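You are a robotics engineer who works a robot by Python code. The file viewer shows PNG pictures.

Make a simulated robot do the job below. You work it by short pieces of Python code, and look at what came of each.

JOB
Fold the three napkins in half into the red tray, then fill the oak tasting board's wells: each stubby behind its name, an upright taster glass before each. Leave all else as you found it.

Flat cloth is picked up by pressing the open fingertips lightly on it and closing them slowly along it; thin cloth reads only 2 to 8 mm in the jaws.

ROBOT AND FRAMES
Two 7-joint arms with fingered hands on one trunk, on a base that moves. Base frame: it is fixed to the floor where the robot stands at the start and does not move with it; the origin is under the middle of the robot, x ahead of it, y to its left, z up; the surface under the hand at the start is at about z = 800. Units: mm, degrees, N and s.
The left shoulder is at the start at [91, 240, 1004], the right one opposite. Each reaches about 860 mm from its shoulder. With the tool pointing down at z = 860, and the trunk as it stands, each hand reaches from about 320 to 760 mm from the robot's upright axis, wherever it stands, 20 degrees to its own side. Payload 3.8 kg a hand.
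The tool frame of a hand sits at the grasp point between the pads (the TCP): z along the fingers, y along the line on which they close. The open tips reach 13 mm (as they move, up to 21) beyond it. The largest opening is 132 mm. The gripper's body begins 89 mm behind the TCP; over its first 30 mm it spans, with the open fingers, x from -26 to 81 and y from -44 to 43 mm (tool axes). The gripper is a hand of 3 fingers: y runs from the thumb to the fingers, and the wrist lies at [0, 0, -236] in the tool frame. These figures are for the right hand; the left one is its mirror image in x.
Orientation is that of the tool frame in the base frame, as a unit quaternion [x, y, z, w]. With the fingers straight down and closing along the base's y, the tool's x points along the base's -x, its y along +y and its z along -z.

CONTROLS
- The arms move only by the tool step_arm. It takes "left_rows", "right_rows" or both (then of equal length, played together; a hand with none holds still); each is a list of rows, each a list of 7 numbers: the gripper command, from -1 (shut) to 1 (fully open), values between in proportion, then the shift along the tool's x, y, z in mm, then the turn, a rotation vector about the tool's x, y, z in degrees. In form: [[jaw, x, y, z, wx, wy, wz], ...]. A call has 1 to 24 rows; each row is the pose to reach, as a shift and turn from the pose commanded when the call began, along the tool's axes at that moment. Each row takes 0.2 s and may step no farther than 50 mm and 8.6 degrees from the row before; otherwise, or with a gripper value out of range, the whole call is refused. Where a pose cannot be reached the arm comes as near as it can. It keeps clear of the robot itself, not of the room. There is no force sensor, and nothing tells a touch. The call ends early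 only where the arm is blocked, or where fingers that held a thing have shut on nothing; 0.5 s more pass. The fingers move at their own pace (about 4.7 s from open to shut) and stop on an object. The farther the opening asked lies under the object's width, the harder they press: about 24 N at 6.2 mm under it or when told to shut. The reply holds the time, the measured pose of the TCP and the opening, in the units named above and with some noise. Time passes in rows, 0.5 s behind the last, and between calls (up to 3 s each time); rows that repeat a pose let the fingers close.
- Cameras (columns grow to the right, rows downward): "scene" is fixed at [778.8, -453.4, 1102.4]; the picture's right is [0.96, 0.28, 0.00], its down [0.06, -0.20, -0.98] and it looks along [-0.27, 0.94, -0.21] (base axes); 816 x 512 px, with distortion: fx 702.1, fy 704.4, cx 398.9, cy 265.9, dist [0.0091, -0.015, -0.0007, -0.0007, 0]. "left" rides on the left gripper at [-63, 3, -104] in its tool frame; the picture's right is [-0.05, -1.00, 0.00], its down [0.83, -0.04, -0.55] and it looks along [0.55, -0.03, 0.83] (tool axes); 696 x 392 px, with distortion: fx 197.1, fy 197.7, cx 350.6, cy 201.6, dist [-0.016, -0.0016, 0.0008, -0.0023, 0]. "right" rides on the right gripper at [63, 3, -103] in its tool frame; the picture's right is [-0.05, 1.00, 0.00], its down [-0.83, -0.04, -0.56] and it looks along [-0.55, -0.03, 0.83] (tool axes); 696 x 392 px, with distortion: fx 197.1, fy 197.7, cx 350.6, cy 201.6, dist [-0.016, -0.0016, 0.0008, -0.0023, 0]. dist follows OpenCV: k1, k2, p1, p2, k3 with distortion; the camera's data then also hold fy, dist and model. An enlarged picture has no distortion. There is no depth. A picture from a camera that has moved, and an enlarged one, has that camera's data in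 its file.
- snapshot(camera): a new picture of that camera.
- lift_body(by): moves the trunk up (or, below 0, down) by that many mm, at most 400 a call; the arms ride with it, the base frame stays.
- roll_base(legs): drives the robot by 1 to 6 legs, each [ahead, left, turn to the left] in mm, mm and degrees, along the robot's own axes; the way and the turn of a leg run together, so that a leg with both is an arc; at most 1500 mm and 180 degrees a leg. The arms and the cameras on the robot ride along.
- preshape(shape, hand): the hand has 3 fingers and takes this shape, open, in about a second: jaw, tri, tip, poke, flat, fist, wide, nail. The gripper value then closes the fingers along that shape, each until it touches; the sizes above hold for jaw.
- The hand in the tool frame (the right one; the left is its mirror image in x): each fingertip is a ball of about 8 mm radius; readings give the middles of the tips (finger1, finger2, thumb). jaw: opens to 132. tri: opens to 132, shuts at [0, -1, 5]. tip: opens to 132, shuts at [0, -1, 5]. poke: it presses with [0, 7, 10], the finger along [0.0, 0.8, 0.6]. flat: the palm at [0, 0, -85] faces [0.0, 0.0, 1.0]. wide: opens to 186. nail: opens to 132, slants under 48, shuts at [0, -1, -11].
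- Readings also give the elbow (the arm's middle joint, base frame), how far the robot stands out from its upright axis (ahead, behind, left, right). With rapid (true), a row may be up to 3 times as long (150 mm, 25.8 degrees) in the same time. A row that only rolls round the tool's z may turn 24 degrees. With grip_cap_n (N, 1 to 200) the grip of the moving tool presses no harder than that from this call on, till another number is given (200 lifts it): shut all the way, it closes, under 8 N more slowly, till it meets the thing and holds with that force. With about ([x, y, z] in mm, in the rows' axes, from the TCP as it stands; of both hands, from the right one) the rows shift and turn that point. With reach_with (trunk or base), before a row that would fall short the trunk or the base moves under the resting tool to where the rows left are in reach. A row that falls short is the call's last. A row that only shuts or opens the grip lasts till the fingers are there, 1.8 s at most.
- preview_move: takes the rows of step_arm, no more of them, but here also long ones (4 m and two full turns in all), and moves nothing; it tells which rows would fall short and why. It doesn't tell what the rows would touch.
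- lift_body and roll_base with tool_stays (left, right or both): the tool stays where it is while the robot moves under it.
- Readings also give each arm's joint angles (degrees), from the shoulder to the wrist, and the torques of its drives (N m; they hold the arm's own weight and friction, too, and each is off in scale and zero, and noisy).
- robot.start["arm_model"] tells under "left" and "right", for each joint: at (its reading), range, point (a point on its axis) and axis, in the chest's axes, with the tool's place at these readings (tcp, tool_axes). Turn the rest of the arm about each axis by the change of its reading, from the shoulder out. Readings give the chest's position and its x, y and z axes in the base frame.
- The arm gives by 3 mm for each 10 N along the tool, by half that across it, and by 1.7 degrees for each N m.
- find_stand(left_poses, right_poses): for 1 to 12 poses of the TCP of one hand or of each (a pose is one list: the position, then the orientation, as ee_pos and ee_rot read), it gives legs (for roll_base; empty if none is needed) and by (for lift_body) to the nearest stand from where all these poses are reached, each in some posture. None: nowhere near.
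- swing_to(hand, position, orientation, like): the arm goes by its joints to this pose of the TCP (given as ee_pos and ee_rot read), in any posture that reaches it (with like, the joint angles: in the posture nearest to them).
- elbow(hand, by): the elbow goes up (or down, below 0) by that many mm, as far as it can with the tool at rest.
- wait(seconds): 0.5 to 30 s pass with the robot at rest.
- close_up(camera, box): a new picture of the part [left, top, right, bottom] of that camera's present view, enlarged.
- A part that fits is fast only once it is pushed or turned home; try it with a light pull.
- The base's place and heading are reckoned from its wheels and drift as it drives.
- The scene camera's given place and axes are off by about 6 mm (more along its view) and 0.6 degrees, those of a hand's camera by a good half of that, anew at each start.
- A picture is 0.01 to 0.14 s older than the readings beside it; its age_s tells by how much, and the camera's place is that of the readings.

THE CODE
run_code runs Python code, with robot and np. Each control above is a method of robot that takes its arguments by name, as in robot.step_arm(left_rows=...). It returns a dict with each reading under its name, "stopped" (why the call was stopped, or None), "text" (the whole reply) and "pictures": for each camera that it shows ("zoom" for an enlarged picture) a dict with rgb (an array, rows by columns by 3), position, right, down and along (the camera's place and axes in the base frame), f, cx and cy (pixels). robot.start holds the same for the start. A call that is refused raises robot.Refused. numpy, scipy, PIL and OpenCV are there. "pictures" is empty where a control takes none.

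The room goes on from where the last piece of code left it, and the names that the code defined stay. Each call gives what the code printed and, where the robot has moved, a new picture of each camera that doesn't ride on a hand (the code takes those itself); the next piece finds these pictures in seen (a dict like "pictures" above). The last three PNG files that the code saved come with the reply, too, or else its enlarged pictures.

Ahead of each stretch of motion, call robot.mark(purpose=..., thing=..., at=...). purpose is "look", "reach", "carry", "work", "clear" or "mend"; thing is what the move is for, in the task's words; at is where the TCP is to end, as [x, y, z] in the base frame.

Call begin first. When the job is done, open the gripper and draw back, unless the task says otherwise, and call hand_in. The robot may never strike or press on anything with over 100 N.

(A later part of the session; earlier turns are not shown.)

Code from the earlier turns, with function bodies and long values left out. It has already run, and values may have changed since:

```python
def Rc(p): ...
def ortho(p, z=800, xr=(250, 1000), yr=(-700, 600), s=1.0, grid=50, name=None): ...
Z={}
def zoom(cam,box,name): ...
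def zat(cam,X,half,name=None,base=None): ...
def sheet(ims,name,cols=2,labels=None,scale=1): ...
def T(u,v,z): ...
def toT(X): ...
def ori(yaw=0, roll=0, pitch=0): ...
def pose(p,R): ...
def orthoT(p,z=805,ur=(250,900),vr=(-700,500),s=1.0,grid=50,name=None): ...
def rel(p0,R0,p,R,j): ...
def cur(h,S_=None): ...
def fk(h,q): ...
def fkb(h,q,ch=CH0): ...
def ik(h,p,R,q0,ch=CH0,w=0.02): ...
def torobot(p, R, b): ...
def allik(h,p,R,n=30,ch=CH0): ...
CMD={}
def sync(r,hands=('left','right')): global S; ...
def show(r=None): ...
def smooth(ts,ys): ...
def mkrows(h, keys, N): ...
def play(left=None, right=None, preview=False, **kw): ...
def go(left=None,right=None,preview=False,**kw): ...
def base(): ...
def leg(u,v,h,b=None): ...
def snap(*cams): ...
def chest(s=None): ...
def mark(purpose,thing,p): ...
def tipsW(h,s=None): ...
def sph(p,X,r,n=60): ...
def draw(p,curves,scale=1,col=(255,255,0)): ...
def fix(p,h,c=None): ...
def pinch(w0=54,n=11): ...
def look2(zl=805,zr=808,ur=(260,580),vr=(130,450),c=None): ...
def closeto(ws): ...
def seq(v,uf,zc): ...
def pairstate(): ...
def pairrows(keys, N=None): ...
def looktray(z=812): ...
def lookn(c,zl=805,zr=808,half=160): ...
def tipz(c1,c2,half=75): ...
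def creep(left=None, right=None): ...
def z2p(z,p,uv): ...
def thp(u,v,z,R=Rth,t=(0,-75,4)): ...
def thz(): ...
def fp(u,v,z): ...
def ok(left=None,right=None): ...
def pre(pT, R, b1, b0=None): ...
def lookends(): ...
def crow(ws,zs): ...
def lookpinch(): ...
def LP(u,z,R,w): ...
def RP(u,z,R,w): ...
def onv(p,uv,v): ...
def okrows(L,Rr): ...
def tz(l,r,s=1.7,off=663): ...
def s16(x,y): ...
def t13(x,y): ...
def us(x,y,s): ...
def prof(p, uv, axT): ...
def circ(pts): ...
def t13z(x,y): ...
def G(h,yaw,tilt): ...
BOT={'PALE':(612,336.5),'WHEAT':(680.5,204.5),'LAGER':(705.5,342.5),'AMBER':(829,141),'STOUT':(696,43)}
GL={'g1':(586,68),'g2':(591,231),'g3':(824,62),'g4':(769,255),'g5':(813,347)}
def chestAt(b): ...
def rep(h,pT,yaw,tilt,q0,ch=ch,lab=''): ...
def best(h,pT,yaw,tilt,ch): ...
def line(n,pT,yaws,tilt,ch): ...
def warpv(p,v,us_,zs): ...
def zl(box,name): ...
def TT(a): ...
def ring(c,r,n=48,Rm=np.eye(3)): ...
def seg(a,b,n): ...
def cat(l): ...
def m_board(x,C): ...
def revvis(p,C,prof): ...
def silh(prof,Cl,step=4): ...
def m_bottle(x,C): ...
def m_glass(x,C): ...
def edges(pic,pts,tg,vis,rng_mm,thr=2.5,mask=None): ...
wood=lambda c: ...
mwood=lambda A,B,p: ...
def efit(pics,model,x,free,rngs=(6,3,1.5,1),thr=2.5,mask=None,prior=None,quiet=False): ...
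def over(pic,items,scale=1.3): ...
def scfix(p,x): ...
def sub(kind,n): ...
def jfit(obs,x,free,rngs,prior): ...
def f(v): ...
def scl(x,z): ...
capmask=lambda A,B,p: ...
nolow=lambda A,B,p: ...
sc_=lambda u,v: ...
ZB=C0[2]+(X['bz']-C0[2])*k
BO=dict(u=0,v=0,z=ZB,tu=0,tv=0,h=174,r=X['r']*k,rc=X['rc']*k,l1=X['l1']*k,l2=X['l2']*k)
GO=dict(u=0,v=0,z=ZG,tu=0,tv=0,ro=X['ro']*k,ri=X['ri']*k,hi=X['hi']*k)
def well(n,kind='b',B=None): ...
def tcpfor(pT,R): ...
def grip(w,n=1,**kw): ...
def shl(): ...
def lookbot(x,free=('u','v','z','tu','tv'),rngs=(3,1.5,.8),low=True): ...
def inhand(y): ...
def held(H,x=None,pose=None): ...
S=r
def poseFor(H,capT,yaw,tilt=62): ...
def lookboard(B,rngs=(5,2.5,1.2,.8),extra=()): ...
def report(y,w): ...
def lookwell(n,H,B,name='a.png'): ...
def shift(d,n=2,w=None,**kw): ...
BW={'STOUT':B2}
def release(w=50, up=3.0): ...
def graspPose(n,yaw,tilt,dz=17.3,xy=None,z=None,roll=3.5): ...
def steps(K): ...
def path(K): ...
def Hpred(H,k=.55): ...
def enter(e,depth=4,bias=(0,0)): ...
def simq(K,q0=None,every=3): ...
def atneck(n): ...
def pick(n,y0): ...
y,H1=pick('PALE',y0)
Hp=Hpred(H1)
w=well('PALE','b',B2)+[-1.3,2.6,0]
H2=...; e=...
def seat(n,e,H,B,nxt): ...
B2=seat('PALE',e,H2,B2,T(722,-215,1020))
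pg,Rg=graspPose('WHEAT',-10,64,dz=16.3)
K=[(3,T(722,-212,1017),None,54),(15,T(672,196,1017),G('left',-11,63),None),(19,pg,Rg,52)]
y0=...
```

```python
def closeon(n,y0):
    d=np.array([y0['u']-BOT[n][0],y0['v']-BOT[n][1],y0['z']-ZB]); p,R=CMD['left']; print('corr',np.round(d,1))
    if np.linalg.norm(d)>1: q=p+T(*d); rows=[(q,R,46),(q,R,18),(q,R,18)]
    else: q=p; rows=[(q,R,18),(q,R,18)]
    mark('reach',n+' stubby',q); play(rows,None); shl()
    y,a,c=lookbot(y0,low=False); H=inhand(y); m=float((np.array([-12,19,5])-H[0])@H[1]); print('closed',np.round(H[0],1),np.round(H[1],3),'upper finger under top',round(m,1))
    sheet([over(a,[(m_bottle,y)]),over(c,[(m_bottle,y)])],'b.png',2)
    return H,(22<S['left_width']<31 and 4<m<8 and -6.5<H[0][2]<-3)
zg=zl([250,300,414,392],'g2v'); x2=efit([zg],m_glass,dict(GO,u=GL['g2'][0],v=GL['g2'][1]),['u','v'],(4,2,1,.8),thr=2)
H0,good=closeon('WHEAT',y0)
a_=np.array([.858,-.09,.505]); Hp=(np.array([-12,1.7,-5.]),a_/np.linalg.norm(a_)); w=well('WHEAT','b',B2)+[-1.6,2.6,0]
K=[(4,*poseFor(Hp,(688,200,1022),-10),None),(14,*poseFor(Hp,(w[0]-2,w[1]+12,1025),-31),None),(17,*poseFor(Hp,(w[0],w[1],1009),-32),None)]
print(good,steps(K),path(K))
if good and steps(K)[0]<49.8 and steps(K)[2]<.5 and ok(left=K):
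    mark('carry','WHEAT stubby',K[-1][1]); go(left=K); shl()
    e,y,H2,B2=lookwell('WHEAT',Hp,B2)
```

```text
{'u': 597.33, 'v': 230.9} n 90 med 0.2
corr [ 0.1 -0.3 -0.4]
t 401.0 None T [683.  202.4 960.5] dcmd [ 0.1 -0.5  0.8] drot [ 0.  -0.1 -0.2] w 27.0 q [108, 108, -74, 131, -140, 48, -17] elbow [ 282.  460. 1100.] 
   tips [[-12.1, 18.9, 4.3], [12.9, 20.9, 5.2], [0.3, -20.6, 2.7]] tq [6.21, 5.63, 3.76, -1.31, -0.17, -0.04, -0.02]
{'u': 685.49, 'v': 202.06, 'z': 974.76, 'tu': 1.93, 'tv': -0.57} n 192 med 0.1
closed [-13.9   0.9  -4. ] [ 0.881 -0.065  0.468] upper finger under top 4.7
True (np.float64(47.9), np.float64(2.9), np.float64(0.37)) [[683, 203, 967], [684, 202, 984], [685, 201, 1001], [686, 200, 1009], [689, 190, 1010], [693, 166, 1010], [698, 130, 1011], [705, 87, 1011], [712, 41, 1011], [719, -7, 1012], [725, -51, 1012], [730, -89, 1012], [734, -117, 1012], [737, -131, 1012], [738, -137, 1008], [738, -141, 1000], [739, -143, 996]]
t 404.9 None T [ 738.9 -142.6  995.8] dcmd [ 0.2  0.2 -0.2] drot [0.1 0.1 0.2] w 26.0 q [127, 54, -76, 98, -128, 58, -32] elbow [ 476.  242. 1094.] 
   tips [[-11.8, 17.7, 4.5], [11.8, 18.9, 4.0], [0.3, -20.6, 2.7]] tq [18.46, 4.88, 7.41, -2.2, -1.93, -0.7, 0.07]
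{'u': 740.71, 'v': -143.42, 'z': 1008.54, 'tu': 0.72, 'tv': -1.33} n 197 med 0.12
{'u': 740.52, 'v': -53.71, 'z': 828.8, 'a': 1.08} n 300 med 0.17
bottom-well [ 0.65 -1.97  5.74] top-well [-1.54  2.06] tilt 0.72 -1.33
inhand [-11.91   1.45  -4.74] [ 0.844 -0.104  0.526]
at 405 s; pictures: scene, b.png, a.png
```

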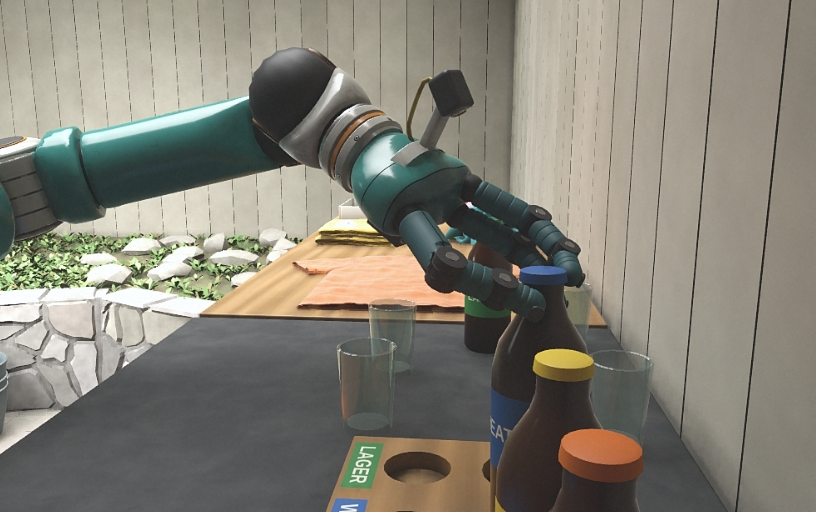

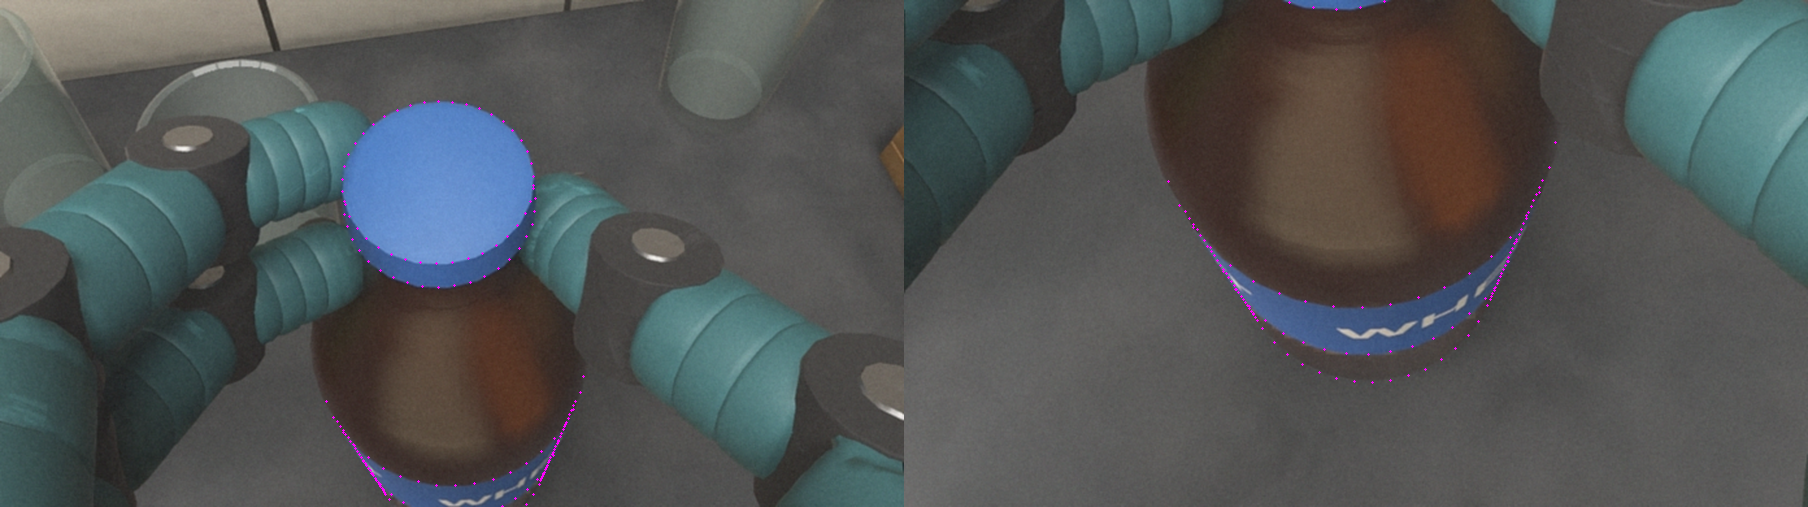

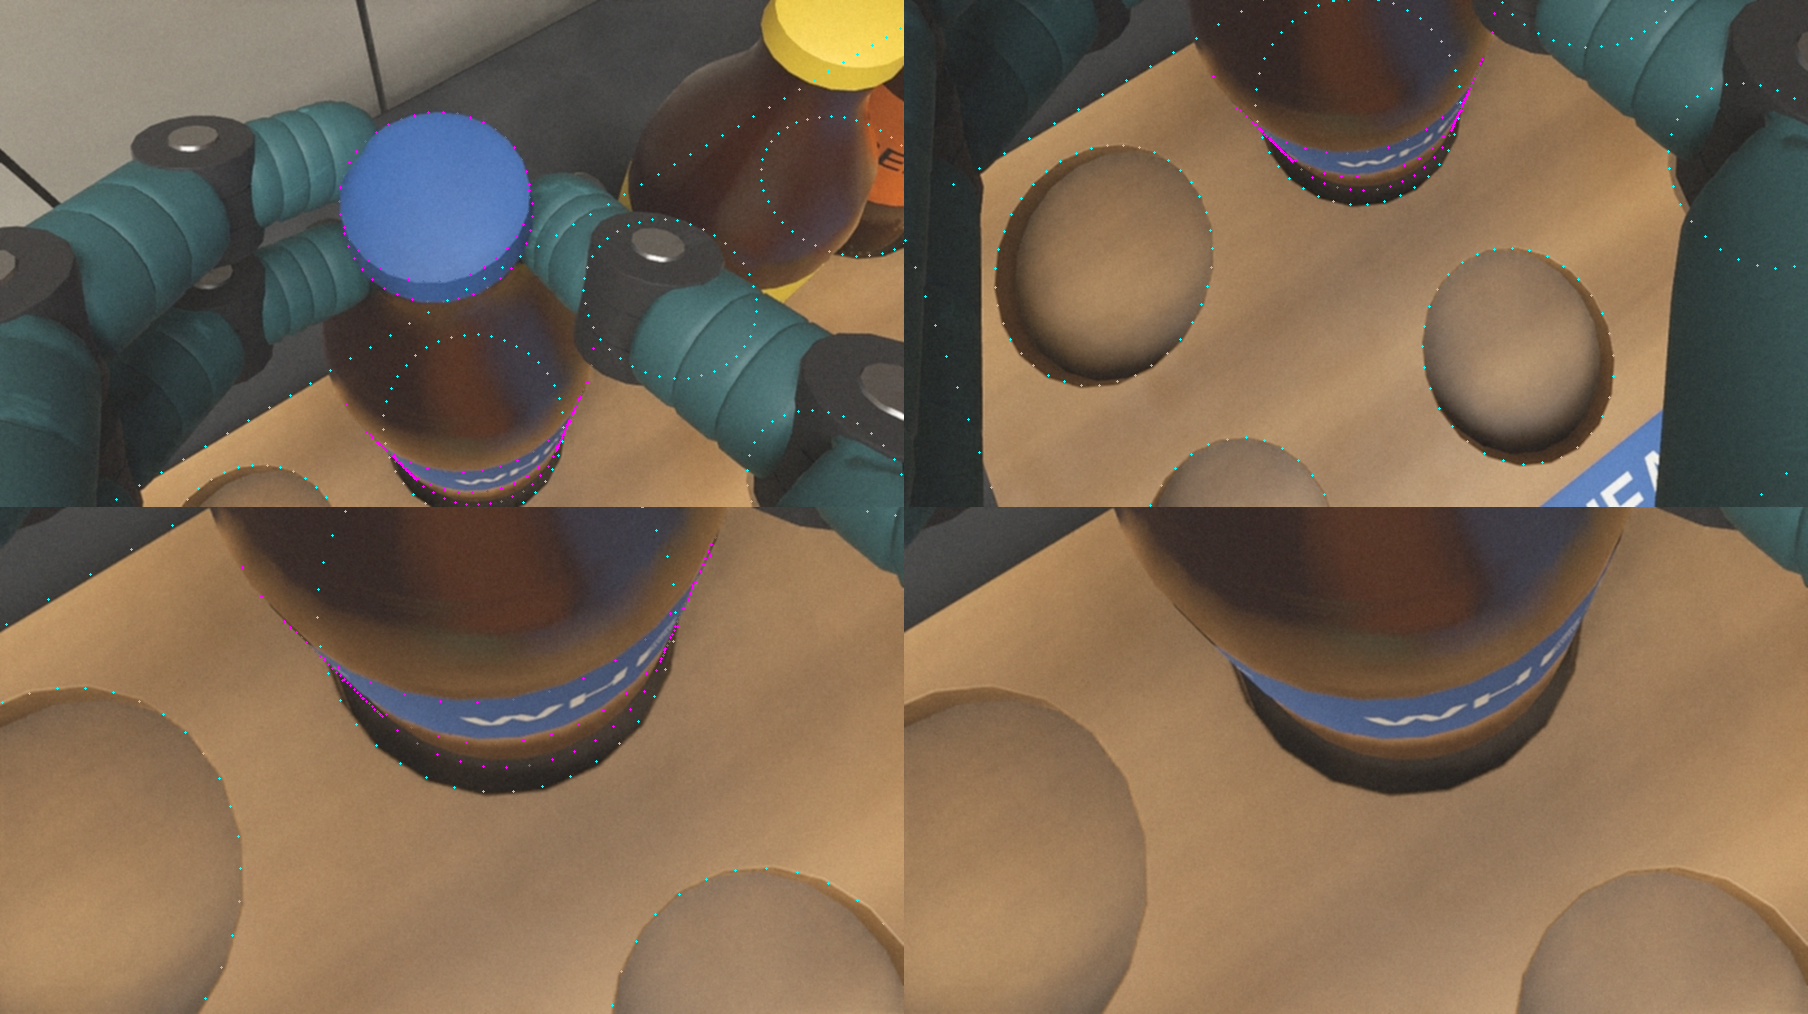

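```python
def refit(y,n,B):
    lab=lambda A,B_,p:(p[:,2]>y['z']-10)|(np.abs(p[:,2]-(y['z']-y['l2']))<2.5)|(np.abs(p[:,2]-(y['z']-y['l1']))<2.5)
    y2=efit([Z['ba'],Z['we'],Z['bc']],m_bottle,y,['u','v','z','tu','tv'],(1.6,1.2,.8,.6),mask=lab)
    e=report(y2,well(n,'b',B)); sheet([over(Z['we'],[(m_bottle,y2),(m_board,B)],2.2)],'a.png',1); return e,y2
e2,y2=refit(dict(y,tu=y['tu']+.2,tv=y['tv']-.15),'WHEAT',B2)
```

```text
{'u': 740.57, 'v': -143.34, 'z': 1008.83, 'tu': 1.05, 'tv': -1.52} n 175 med 0.07
bottom-well [ 1.52 -2.5   6.03] top-well [-1.68  2.13] tilt 1.05 -1.52
at 405 s; pictures: a.png
```

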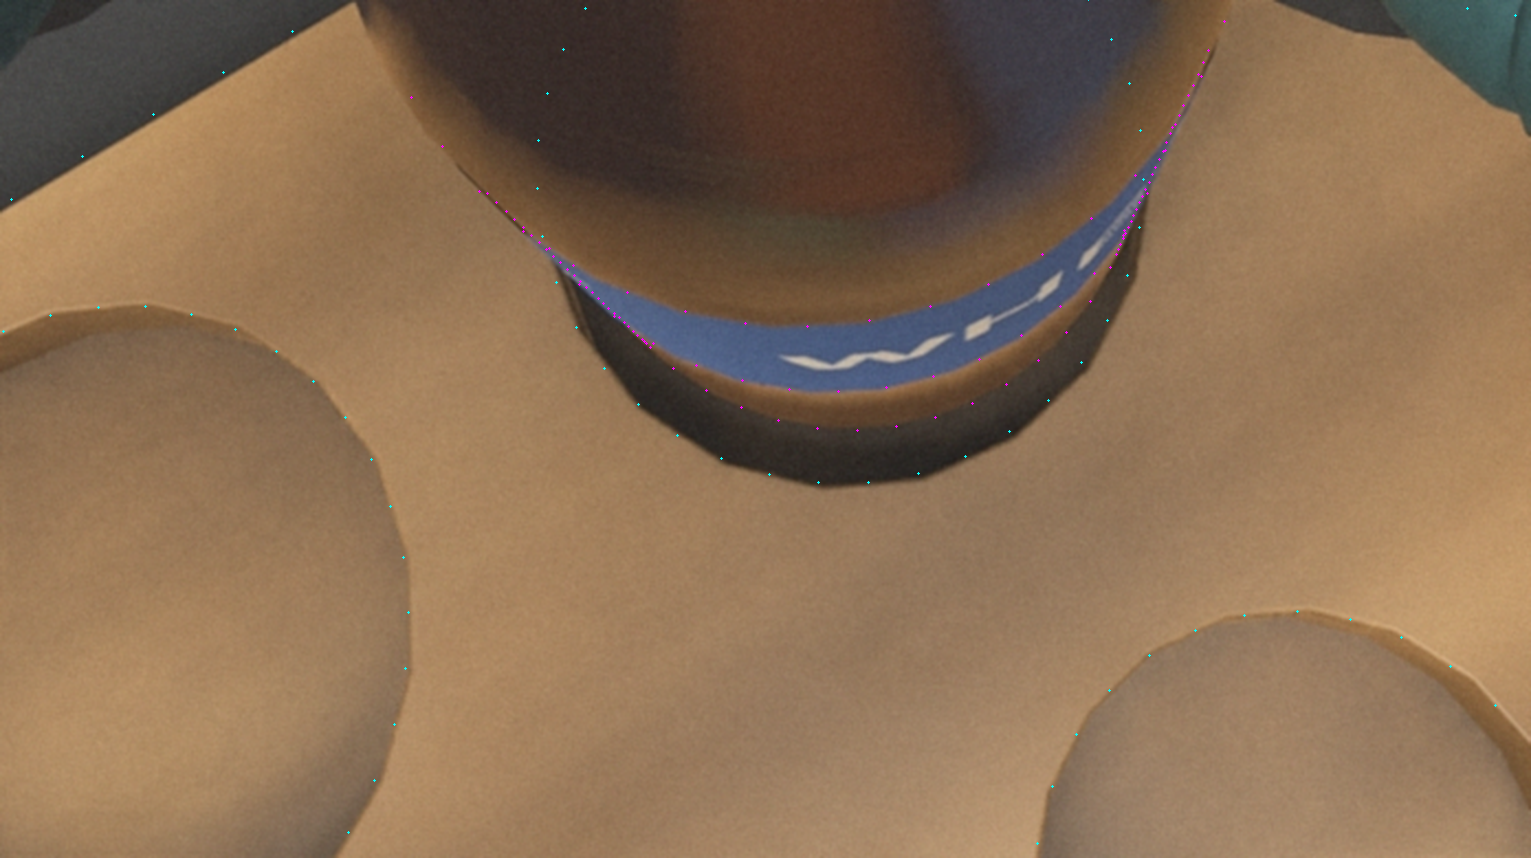

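```python
B2=seat('WHEAT',e2-[.35,-.3,0],inhand(y2),B2,T(722,-122,1020))
```

```text
t 406.6 None T [ 738.3 -142.1  973.5] dcmd [ 0.1 -0.5  1.5] drot [ 0.1 -0.  -0.1] w 26.0 q [125, 54, -77, 99, -132, 58, -30] elbow [ 478.  245. 1082.] 
   tips [[-11.8, 17.7, 4.5], [11.8, 18.9, 4.0], [0.3, -20.6, 2.7]] tq [16.95, 6.25, 6.46, -1.61, -1.39, -0.42, 0.05]
{'u': 739.95, 'v': -142.86, 'z': 986.51, 'tu': 0.93, 'tv': -1.37} n 201 med 0.13
{'u': 740.37, 'v': -53.84, 'z': 828.32, 'a': 1.01} n 239 med 0.2
bottom-well [  0.8   -1.42 -15.81] top-well [-2.03  2.74] tilt 0.93 -1.37
inhand [-12.04   1.42  -5.04] [ 0.843 -0.103  0.527]
t 408.0 None T [ 738.2 -141.6  973.7] dcmd [-0.   0.1  0.2] drot [0.1 0.1 0.2] w 51.5 q [125, 54, -77, 99, -132, 58, -30] elbow [ 478.  245. 1082.] 
   tips [[-11.7, 31.7, 5.3], [12.3, 32.4, 4.5], [-0.6, -35.5, 4.5]] tq [15.34, 5.06, 5.13, -1.6, -0.79, -0.25, -0.01]
{'u': 742.46, 'v': -150.06, 'z': 985.6, 'tu': 0.13, 'tv': 0.53} n 218 med 0.1
bottom-well [  0.87  -2.83 -16.73] top-well [ 0.48 -4.45] tilt 0.13 0.53
at 408 s; pictures: scene, a.png
```

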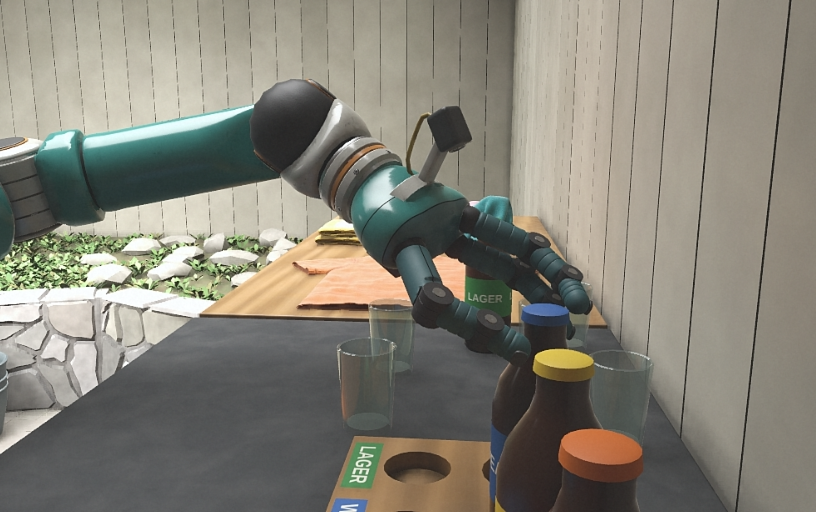

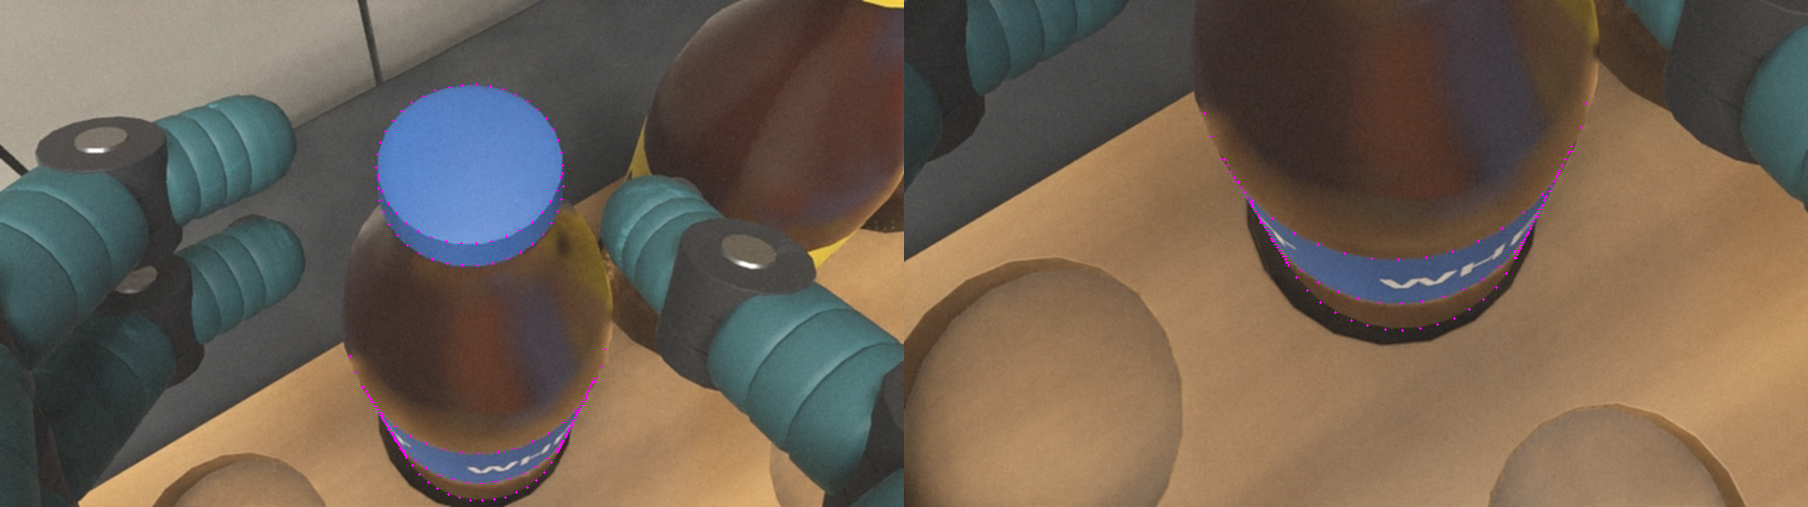

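```python
GL['g2']=(597.4,231)
pg,Rg=graspPose('LAGER',4,64,dz=16.3)
K=[(3,T(718,-127,1018),None,54),(17,T(697,336,1017),G('left',3,63),None),(21,pg,Rg,52)]
print(steps(K),path(K)); simq(K,every=7)
if steps(K)[0]<49.8 and ok(left=K):
    mark('reach','LAGER stubby',pg); go(left=K); shl(); y0=atneck('LAGER')
```

```text
(np.float64(47.1), np.float64(3.6), np.float64(0.34)) [[734, -139, 985], [725, -134, 1006], [718, -127, 1018], [715, -114, 1018], [713, -91, 1018], [710, -60, 1018], [708, -22, 1018], [706, 21, 1018], [704, 66, 1018], [703, 113, 1018], [701, 160, 1018], [700, 205, 1018], [699, 246, 1018], [698, 281, 1017], [697, 309, 1017], [697, 328, 1017], [697, 336, 1017], [699, 338, 1008], [703, 340, 988], [707, 341, 969], [709, 341, 960]]
7 [708, -22, 1018] [126, 74, -73, 115, -126, 62, -28] e 0.0 elbow [428, 343, 1105]
14 [698, 281, 1017] [118, 114, -76, 121, -121, 48, -31] e 0.0 elbow [249, 468, 1109]
21 [709, 341, 960] [112, 115, -83, 119, -139, 43, -19] e 0.0 elbow [243, 471, 1105]
t 412.6 None T [709.2 341.2 959.9] dcmd [ 0.3 -0.2  0.2] drot [ 0.1 -0.1 -0.1] w 53.2 q [106, 115, -78, 120, -139, 43, -18] elbow [ 243.  470. 1108.] 
   tips [[-12.0, 34.0, 5.0], [12.0, 34.0, 4.7], [-0.6, -35.5, 4.5]] tq [5.78, 5.65, 4.99, -2.95, -0.6, -0.19, -0.06]
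{'u': 711.87, 'v': 341.56, 'z': 974.03} n 205 med 0.21
{'u': 712.1, 'v': 341.24, 'z': 973.77, 'tu': -0.19, 'tv': 0.38} n 201 med 0.09
inhand [-13.7   0.7  -3.5] wanted [-14.6   1.   -2.5]
at 413 s; pictures: scene, a.png
```

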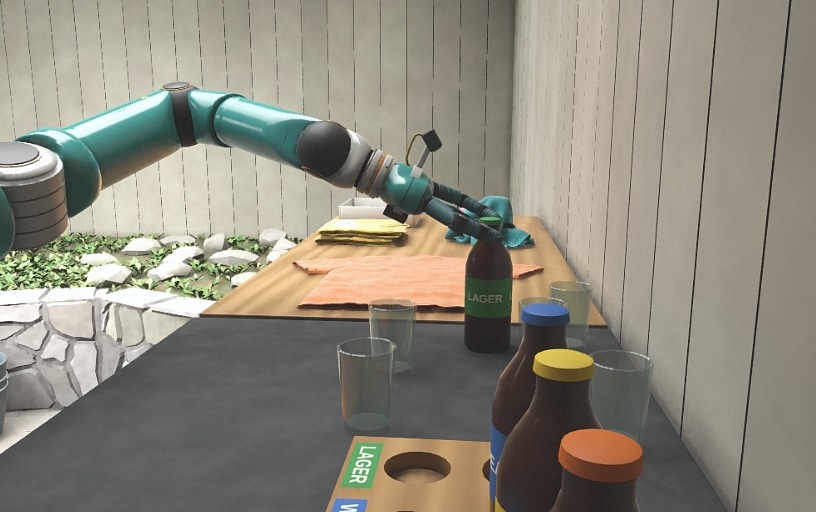

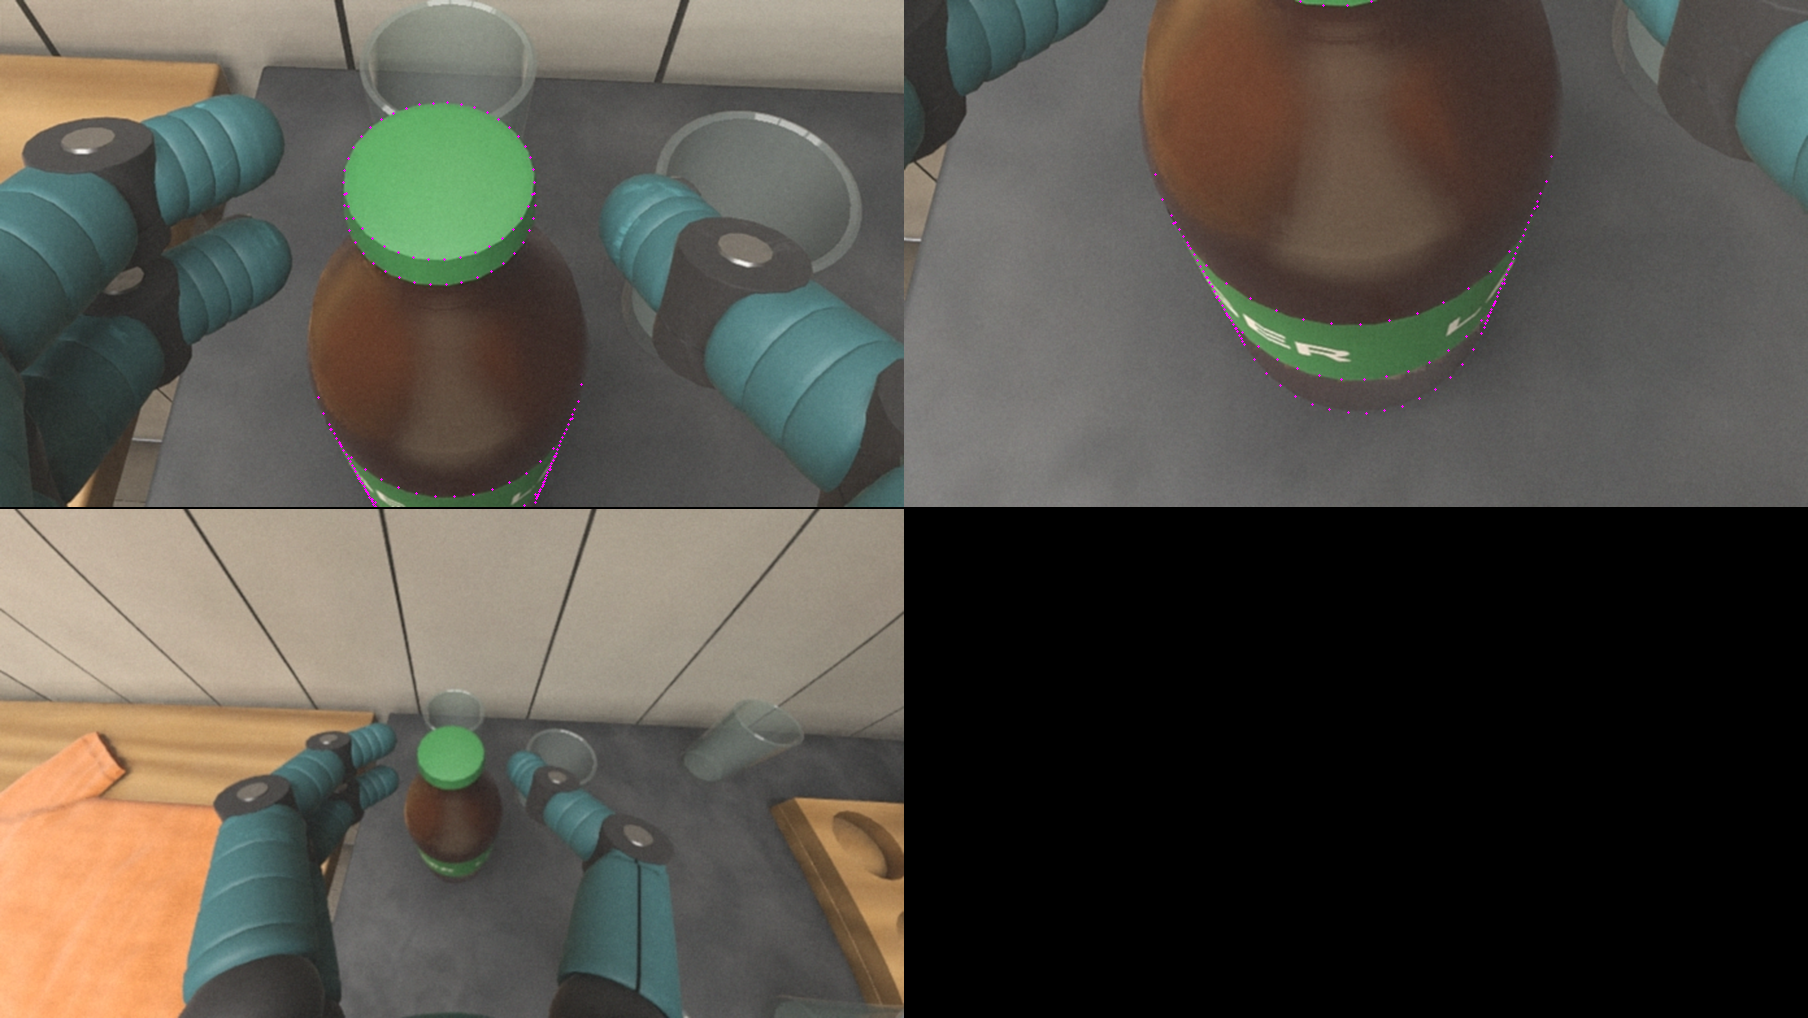

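```python
zq=Z['ba']; x5=efit([zq],m_glass,dict(GO,u=GL['g5'][0],v=GL['g5'][1]),['u','v'],(4,2,1,.8),thr=2,mask=lambda A,B,p:p[:,2]>860); x4=efit([zq],m_glass,dict(GO,u=GL['g4'][0],v=GL['g4'][1]),['u','v'],(4,2,1,.8),thr=2,mask=lambda A,B,p:p[:,2]>860)
H0,good=closeon('LAGER',y0)
w=well('LAGER','b',B2)+[-2.8,4,0]
K=[(4,*poseFor(Hp,(704,336,1020),3),None),(8,*poseFor(Hp,(685,245,1025),-5),None),(16,*poseFor(Hp,(w[0]-3,w[1]+12,1025),-26),None),(19,*poseFor(Hp,(w[0],w[1],1009),-27),None)]
print(good,steps(K),path(K))
pp=np.array(path(K))[:,:2]+[3,0]; print({g:round(np.linalg.norm(pp-GL[g],axis=1).min()-60.5) for g in GL})
if good and steps(K)[0]<49.8 and steps(K)[2]<.5 and ok(left=K):
    mark('carry','LAGER stubby',K[-1][1]); go(left=K); shl()
    e,y,H2,B2=lookwell('LAGER',(Hp[0],np.array([.842,-.1,.53])),B2,'c.png'); e2,y2=refit(y,'LAGER',B2)
```

```text
{'u': 820.78, 'v': 356.31} n 34 med 0.44
{'u': 776.28, 'v': 257.91} n 44 med 0.06
corr [-0.9 -0.6 -0.2]
t 414.3 None T [708.5 340.3 960.6] dcmd [ 0.5 -0.5  1.1] drot [ 0.1 -0.2 -0.2] w 26.5 q [106, 116, -78, 120, -139, 43, -18] elbow [ 242.  470. 1108.] 
   tips [[-12.0, 19.3, 4.1], [12.2, 20.0, 3.9], [0.2, -19.2, 3.9]] tq [5.09, 6.26, 4.18, -2.1, -0.35, 0.08, 0.01]
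{'u': 710.9, 'v': 341.01, 'z': 974.77, 'tu': 1.25, 'tv': -0.67} n 194 med 0.12
closed [-13.8   1.4  -3.9] [ 0.889 -0.074  0.452] upper finger under top 4.3
True (np.float64(46.1), np.float64(3.3), np.float64(0.33)) [[707, 340, 966], [706, 339, 982], [704, 338, 998], [702, 335, 1007], [698, 325, 1009], [692, 302, 1011], [686, 273, 1012], [683, 245, 1012], [685, 213, 1012], [690, 173, 1012], [698, 128, 1012], [706, 83, 1012], [715, 40, 1012], [723, 4, 1012], [729, -23, 1012], [733, -38, 1012], [734, -43, 1008], [735, -48, 1000], [736, -50, 996]]
{'g1': 56, 'g2': 29, 'g3': 55, 'g4': 29, 'g5': 53}
t 419.2 None T [735.9 -49.6 996.1] dcmd [ 0.2 -0.1  0.1] drot [ 0.1 -0.1  0.1] w 25.0 q [123, 68, -73, 108, -129, 60, -31] elbow [ 451.  314. 1090.] 
   tips [[-12.0, 19.3, 4.1], [11.9, 20.0, 5.3], [0.2, -19.2, 3.9]] tq [17.41, 4.97, 7.76, -2.41, -1.76, -0.6, -0.05]
{'u': 738.07, 'v': -50.06, 'z': 1009.1, 'tu': 0.21, 'tv': -1.11} n 201 med 0.11
{'u': 740.38, 'v': -53.74, 'z': 827.59, 'a': 0.94} n 176 med 0.13
bottom-well [-1.69  0.3   7.51] top-well [-2.32  3.68] tilt 0.21 -1.11
inhand [-12.18   1.77  -4.72] [ 0.851 -0.107  0.514]
{'u': 738.15, 'v': -50.1, 'z': 1008.91, 'tu': 0.18, 'tv': -1.11} n 171 med 0.08
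bottom-well [-1.7   0.27  7.33] top-well [-2.23  3.64] tilt 0.18 -1.11
at 419 s; pictures: scene, b.png, c.png, a.png
```

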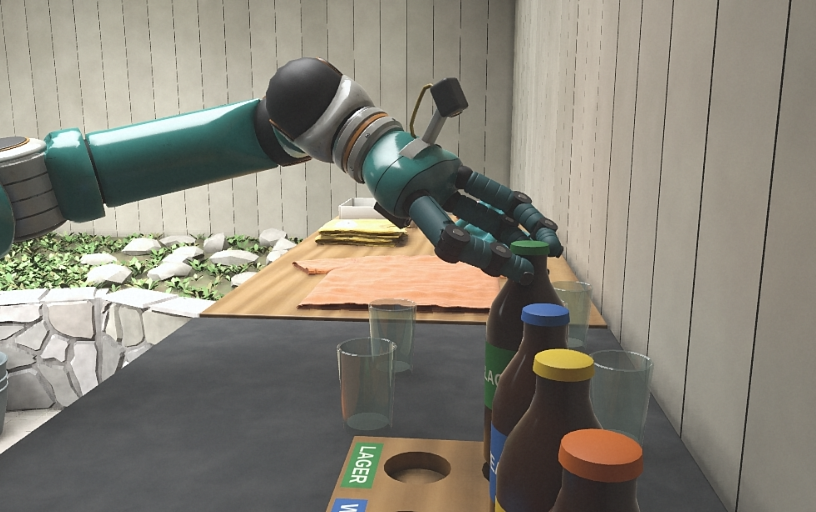

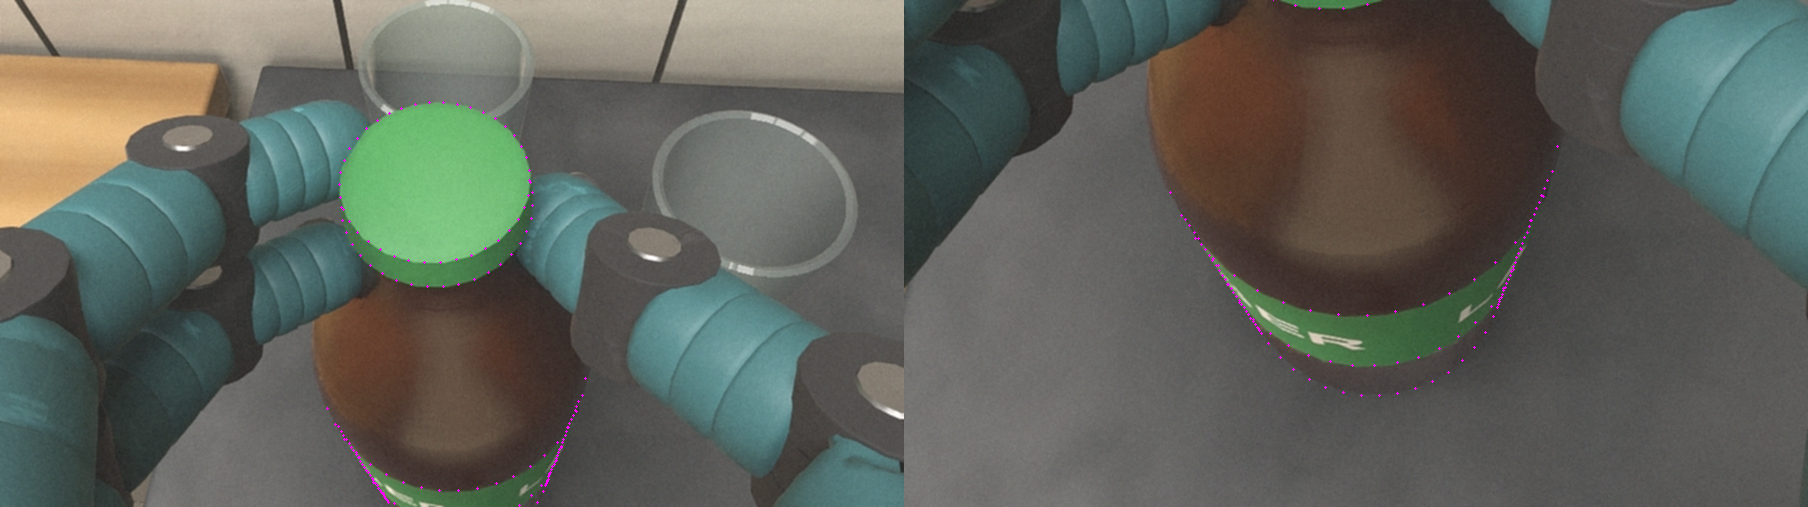

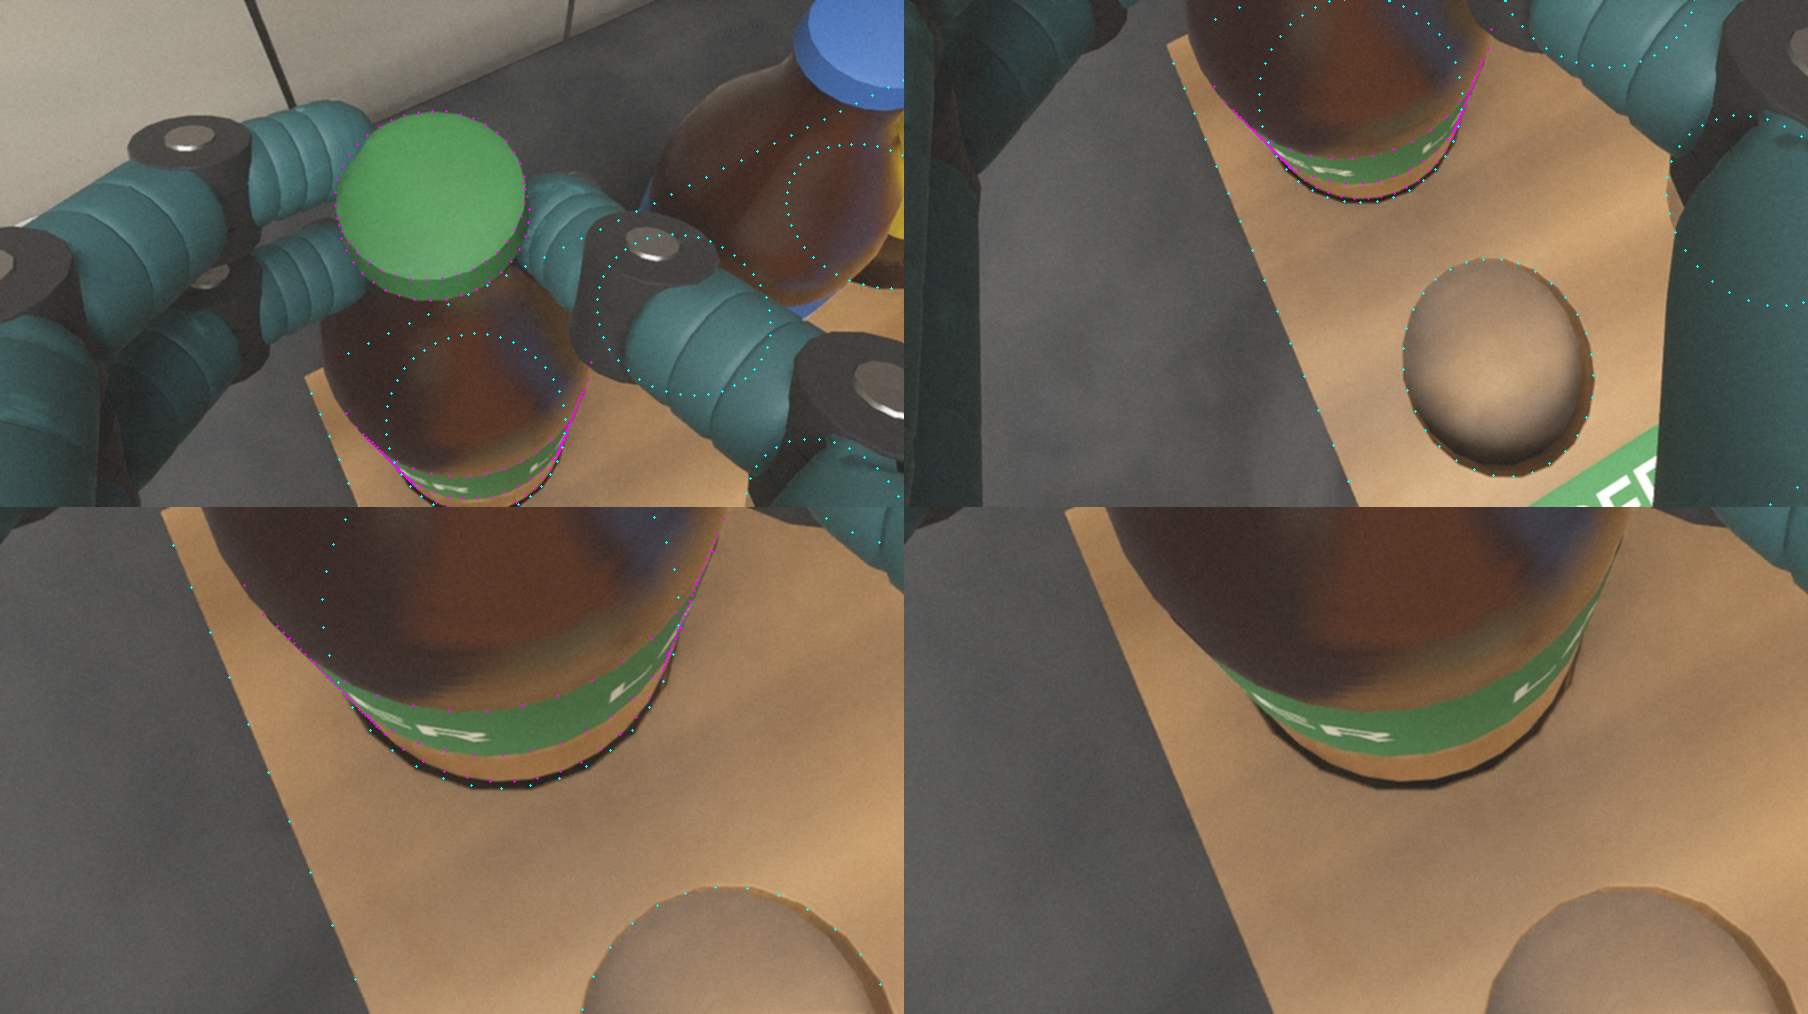

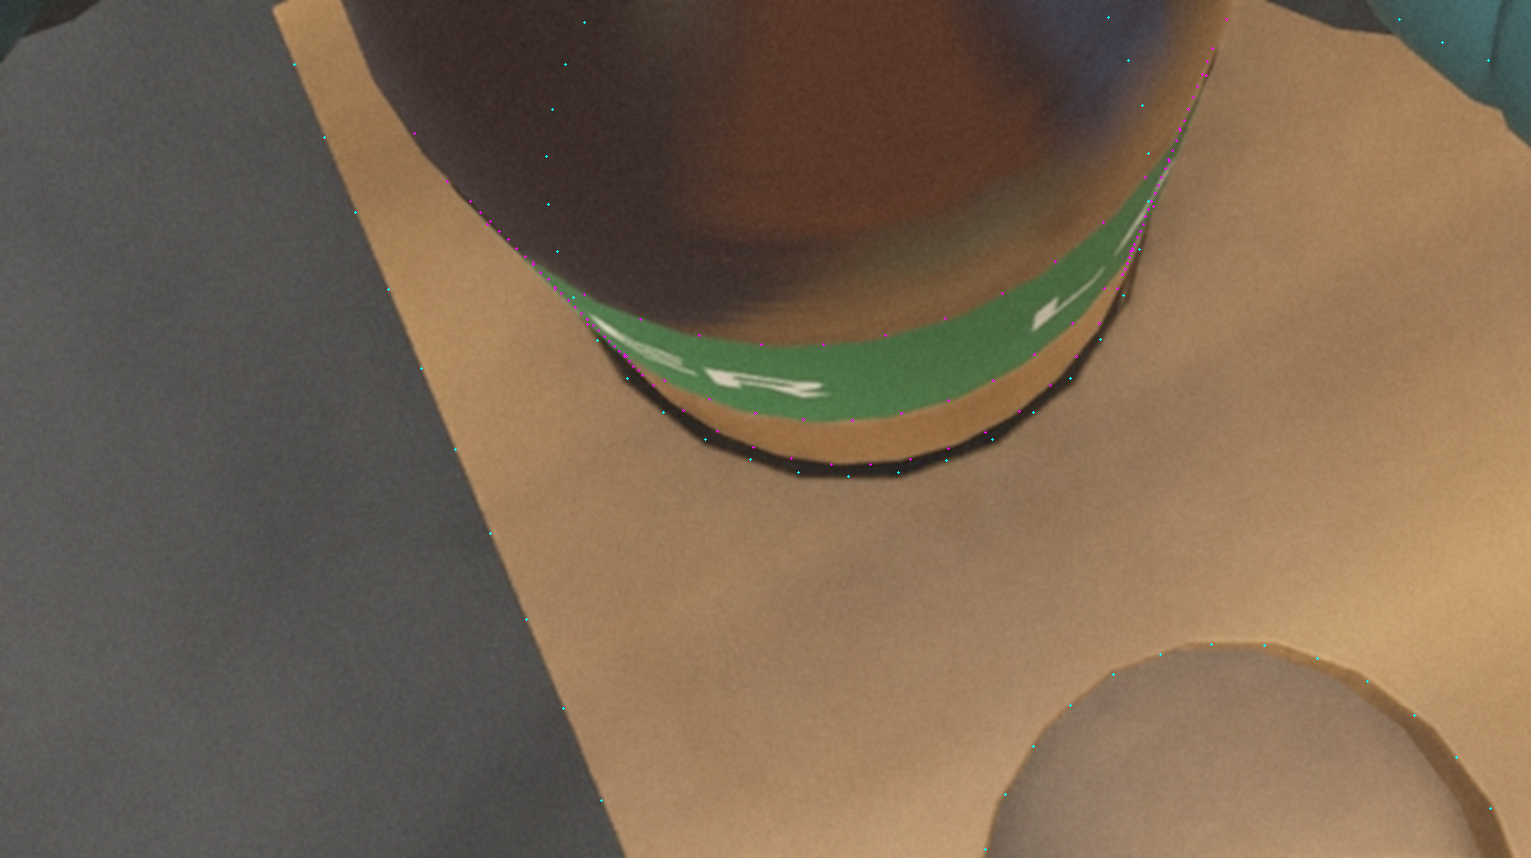

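```python
B2=seat('LAGER',e2-[.4,-.3,0],inhand(y2),B2,T(715,-38,1020))
print({n:np.round([BW[n][k] for k in('u','v','z','a')],1).tolist() for n in BW})
```

```text
t 421.1 None T [738.6 -51.4 973.2] dcmd [-0.1 -0.3  2.5] drot [-0.  -0.1 -0. ] w 25.0 q [121, 67, -75, 108, -132, 59, -28] elbow [ 453.  314. 1080.] 
   tips [[-12.0, 19.3, 4.1], [11.9, 20.0, 5.3], [0.2, -19.2, 3.9]] tq [14.57, 4.85, 6.08, -2.62, -1.15, -0.27, -0.02]
{'u': 740.77, 'v': -51.62, 'z': 986.22, 'tu': -0.0, 'tv': -1.13} n 200 med 0.14
{'u': 740.55, 'v': -53.87, 'z': 827.76, 'a': 0.92} n 152 med 0.09
bottom-well [  0.21  -1.17 -15.54] top-well [0.23 2.26] tilt -0.0 -1.13
inhand [-12.17   1.97  -4.73] [ 0.854 -0.107  0.51 ]
t 422.9 None T [738.6 -51.1 973.1] dcmd [-0.  -0.  -0.1] drot [-0.  -0.1 -0. ] w 51.2 q [121, 67, -74, 108, -132, 59, -29] elbow [ 453.  314. 1080.] 
   tips [[-11.9, 33.1, 4.6], [12.3, 32.7, 5.3], [0.3, -34.6, 4.2]] tq [13.77, 4.4, 5.39, -1.32, -0.88, -0.29, 0.09]
{'u': 741.64, 'v': -57.82, 'z': 985.3, 'tu': 0.0, 'tv': 0.51} n 216 med 0.11
bottom-well [  1.1   -2.41 -16.46] top-well [ 1.09 -3.95] tilt 0.0 0.51
{'STOUT': [739.6, -54.7, 829.7, 1.1], 'AMBER': [740.0, -54.5, 829.3, 1.1], 'PALE': [740.3, -54.2, 828.7, 1.1], 'WHEAT': [740.4, -53.8, 828.3, 1.0], 'LAGER': [740.5, -53.9, 827.8, 0.9]}
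at 423 s; pictures: scene, a.png
```

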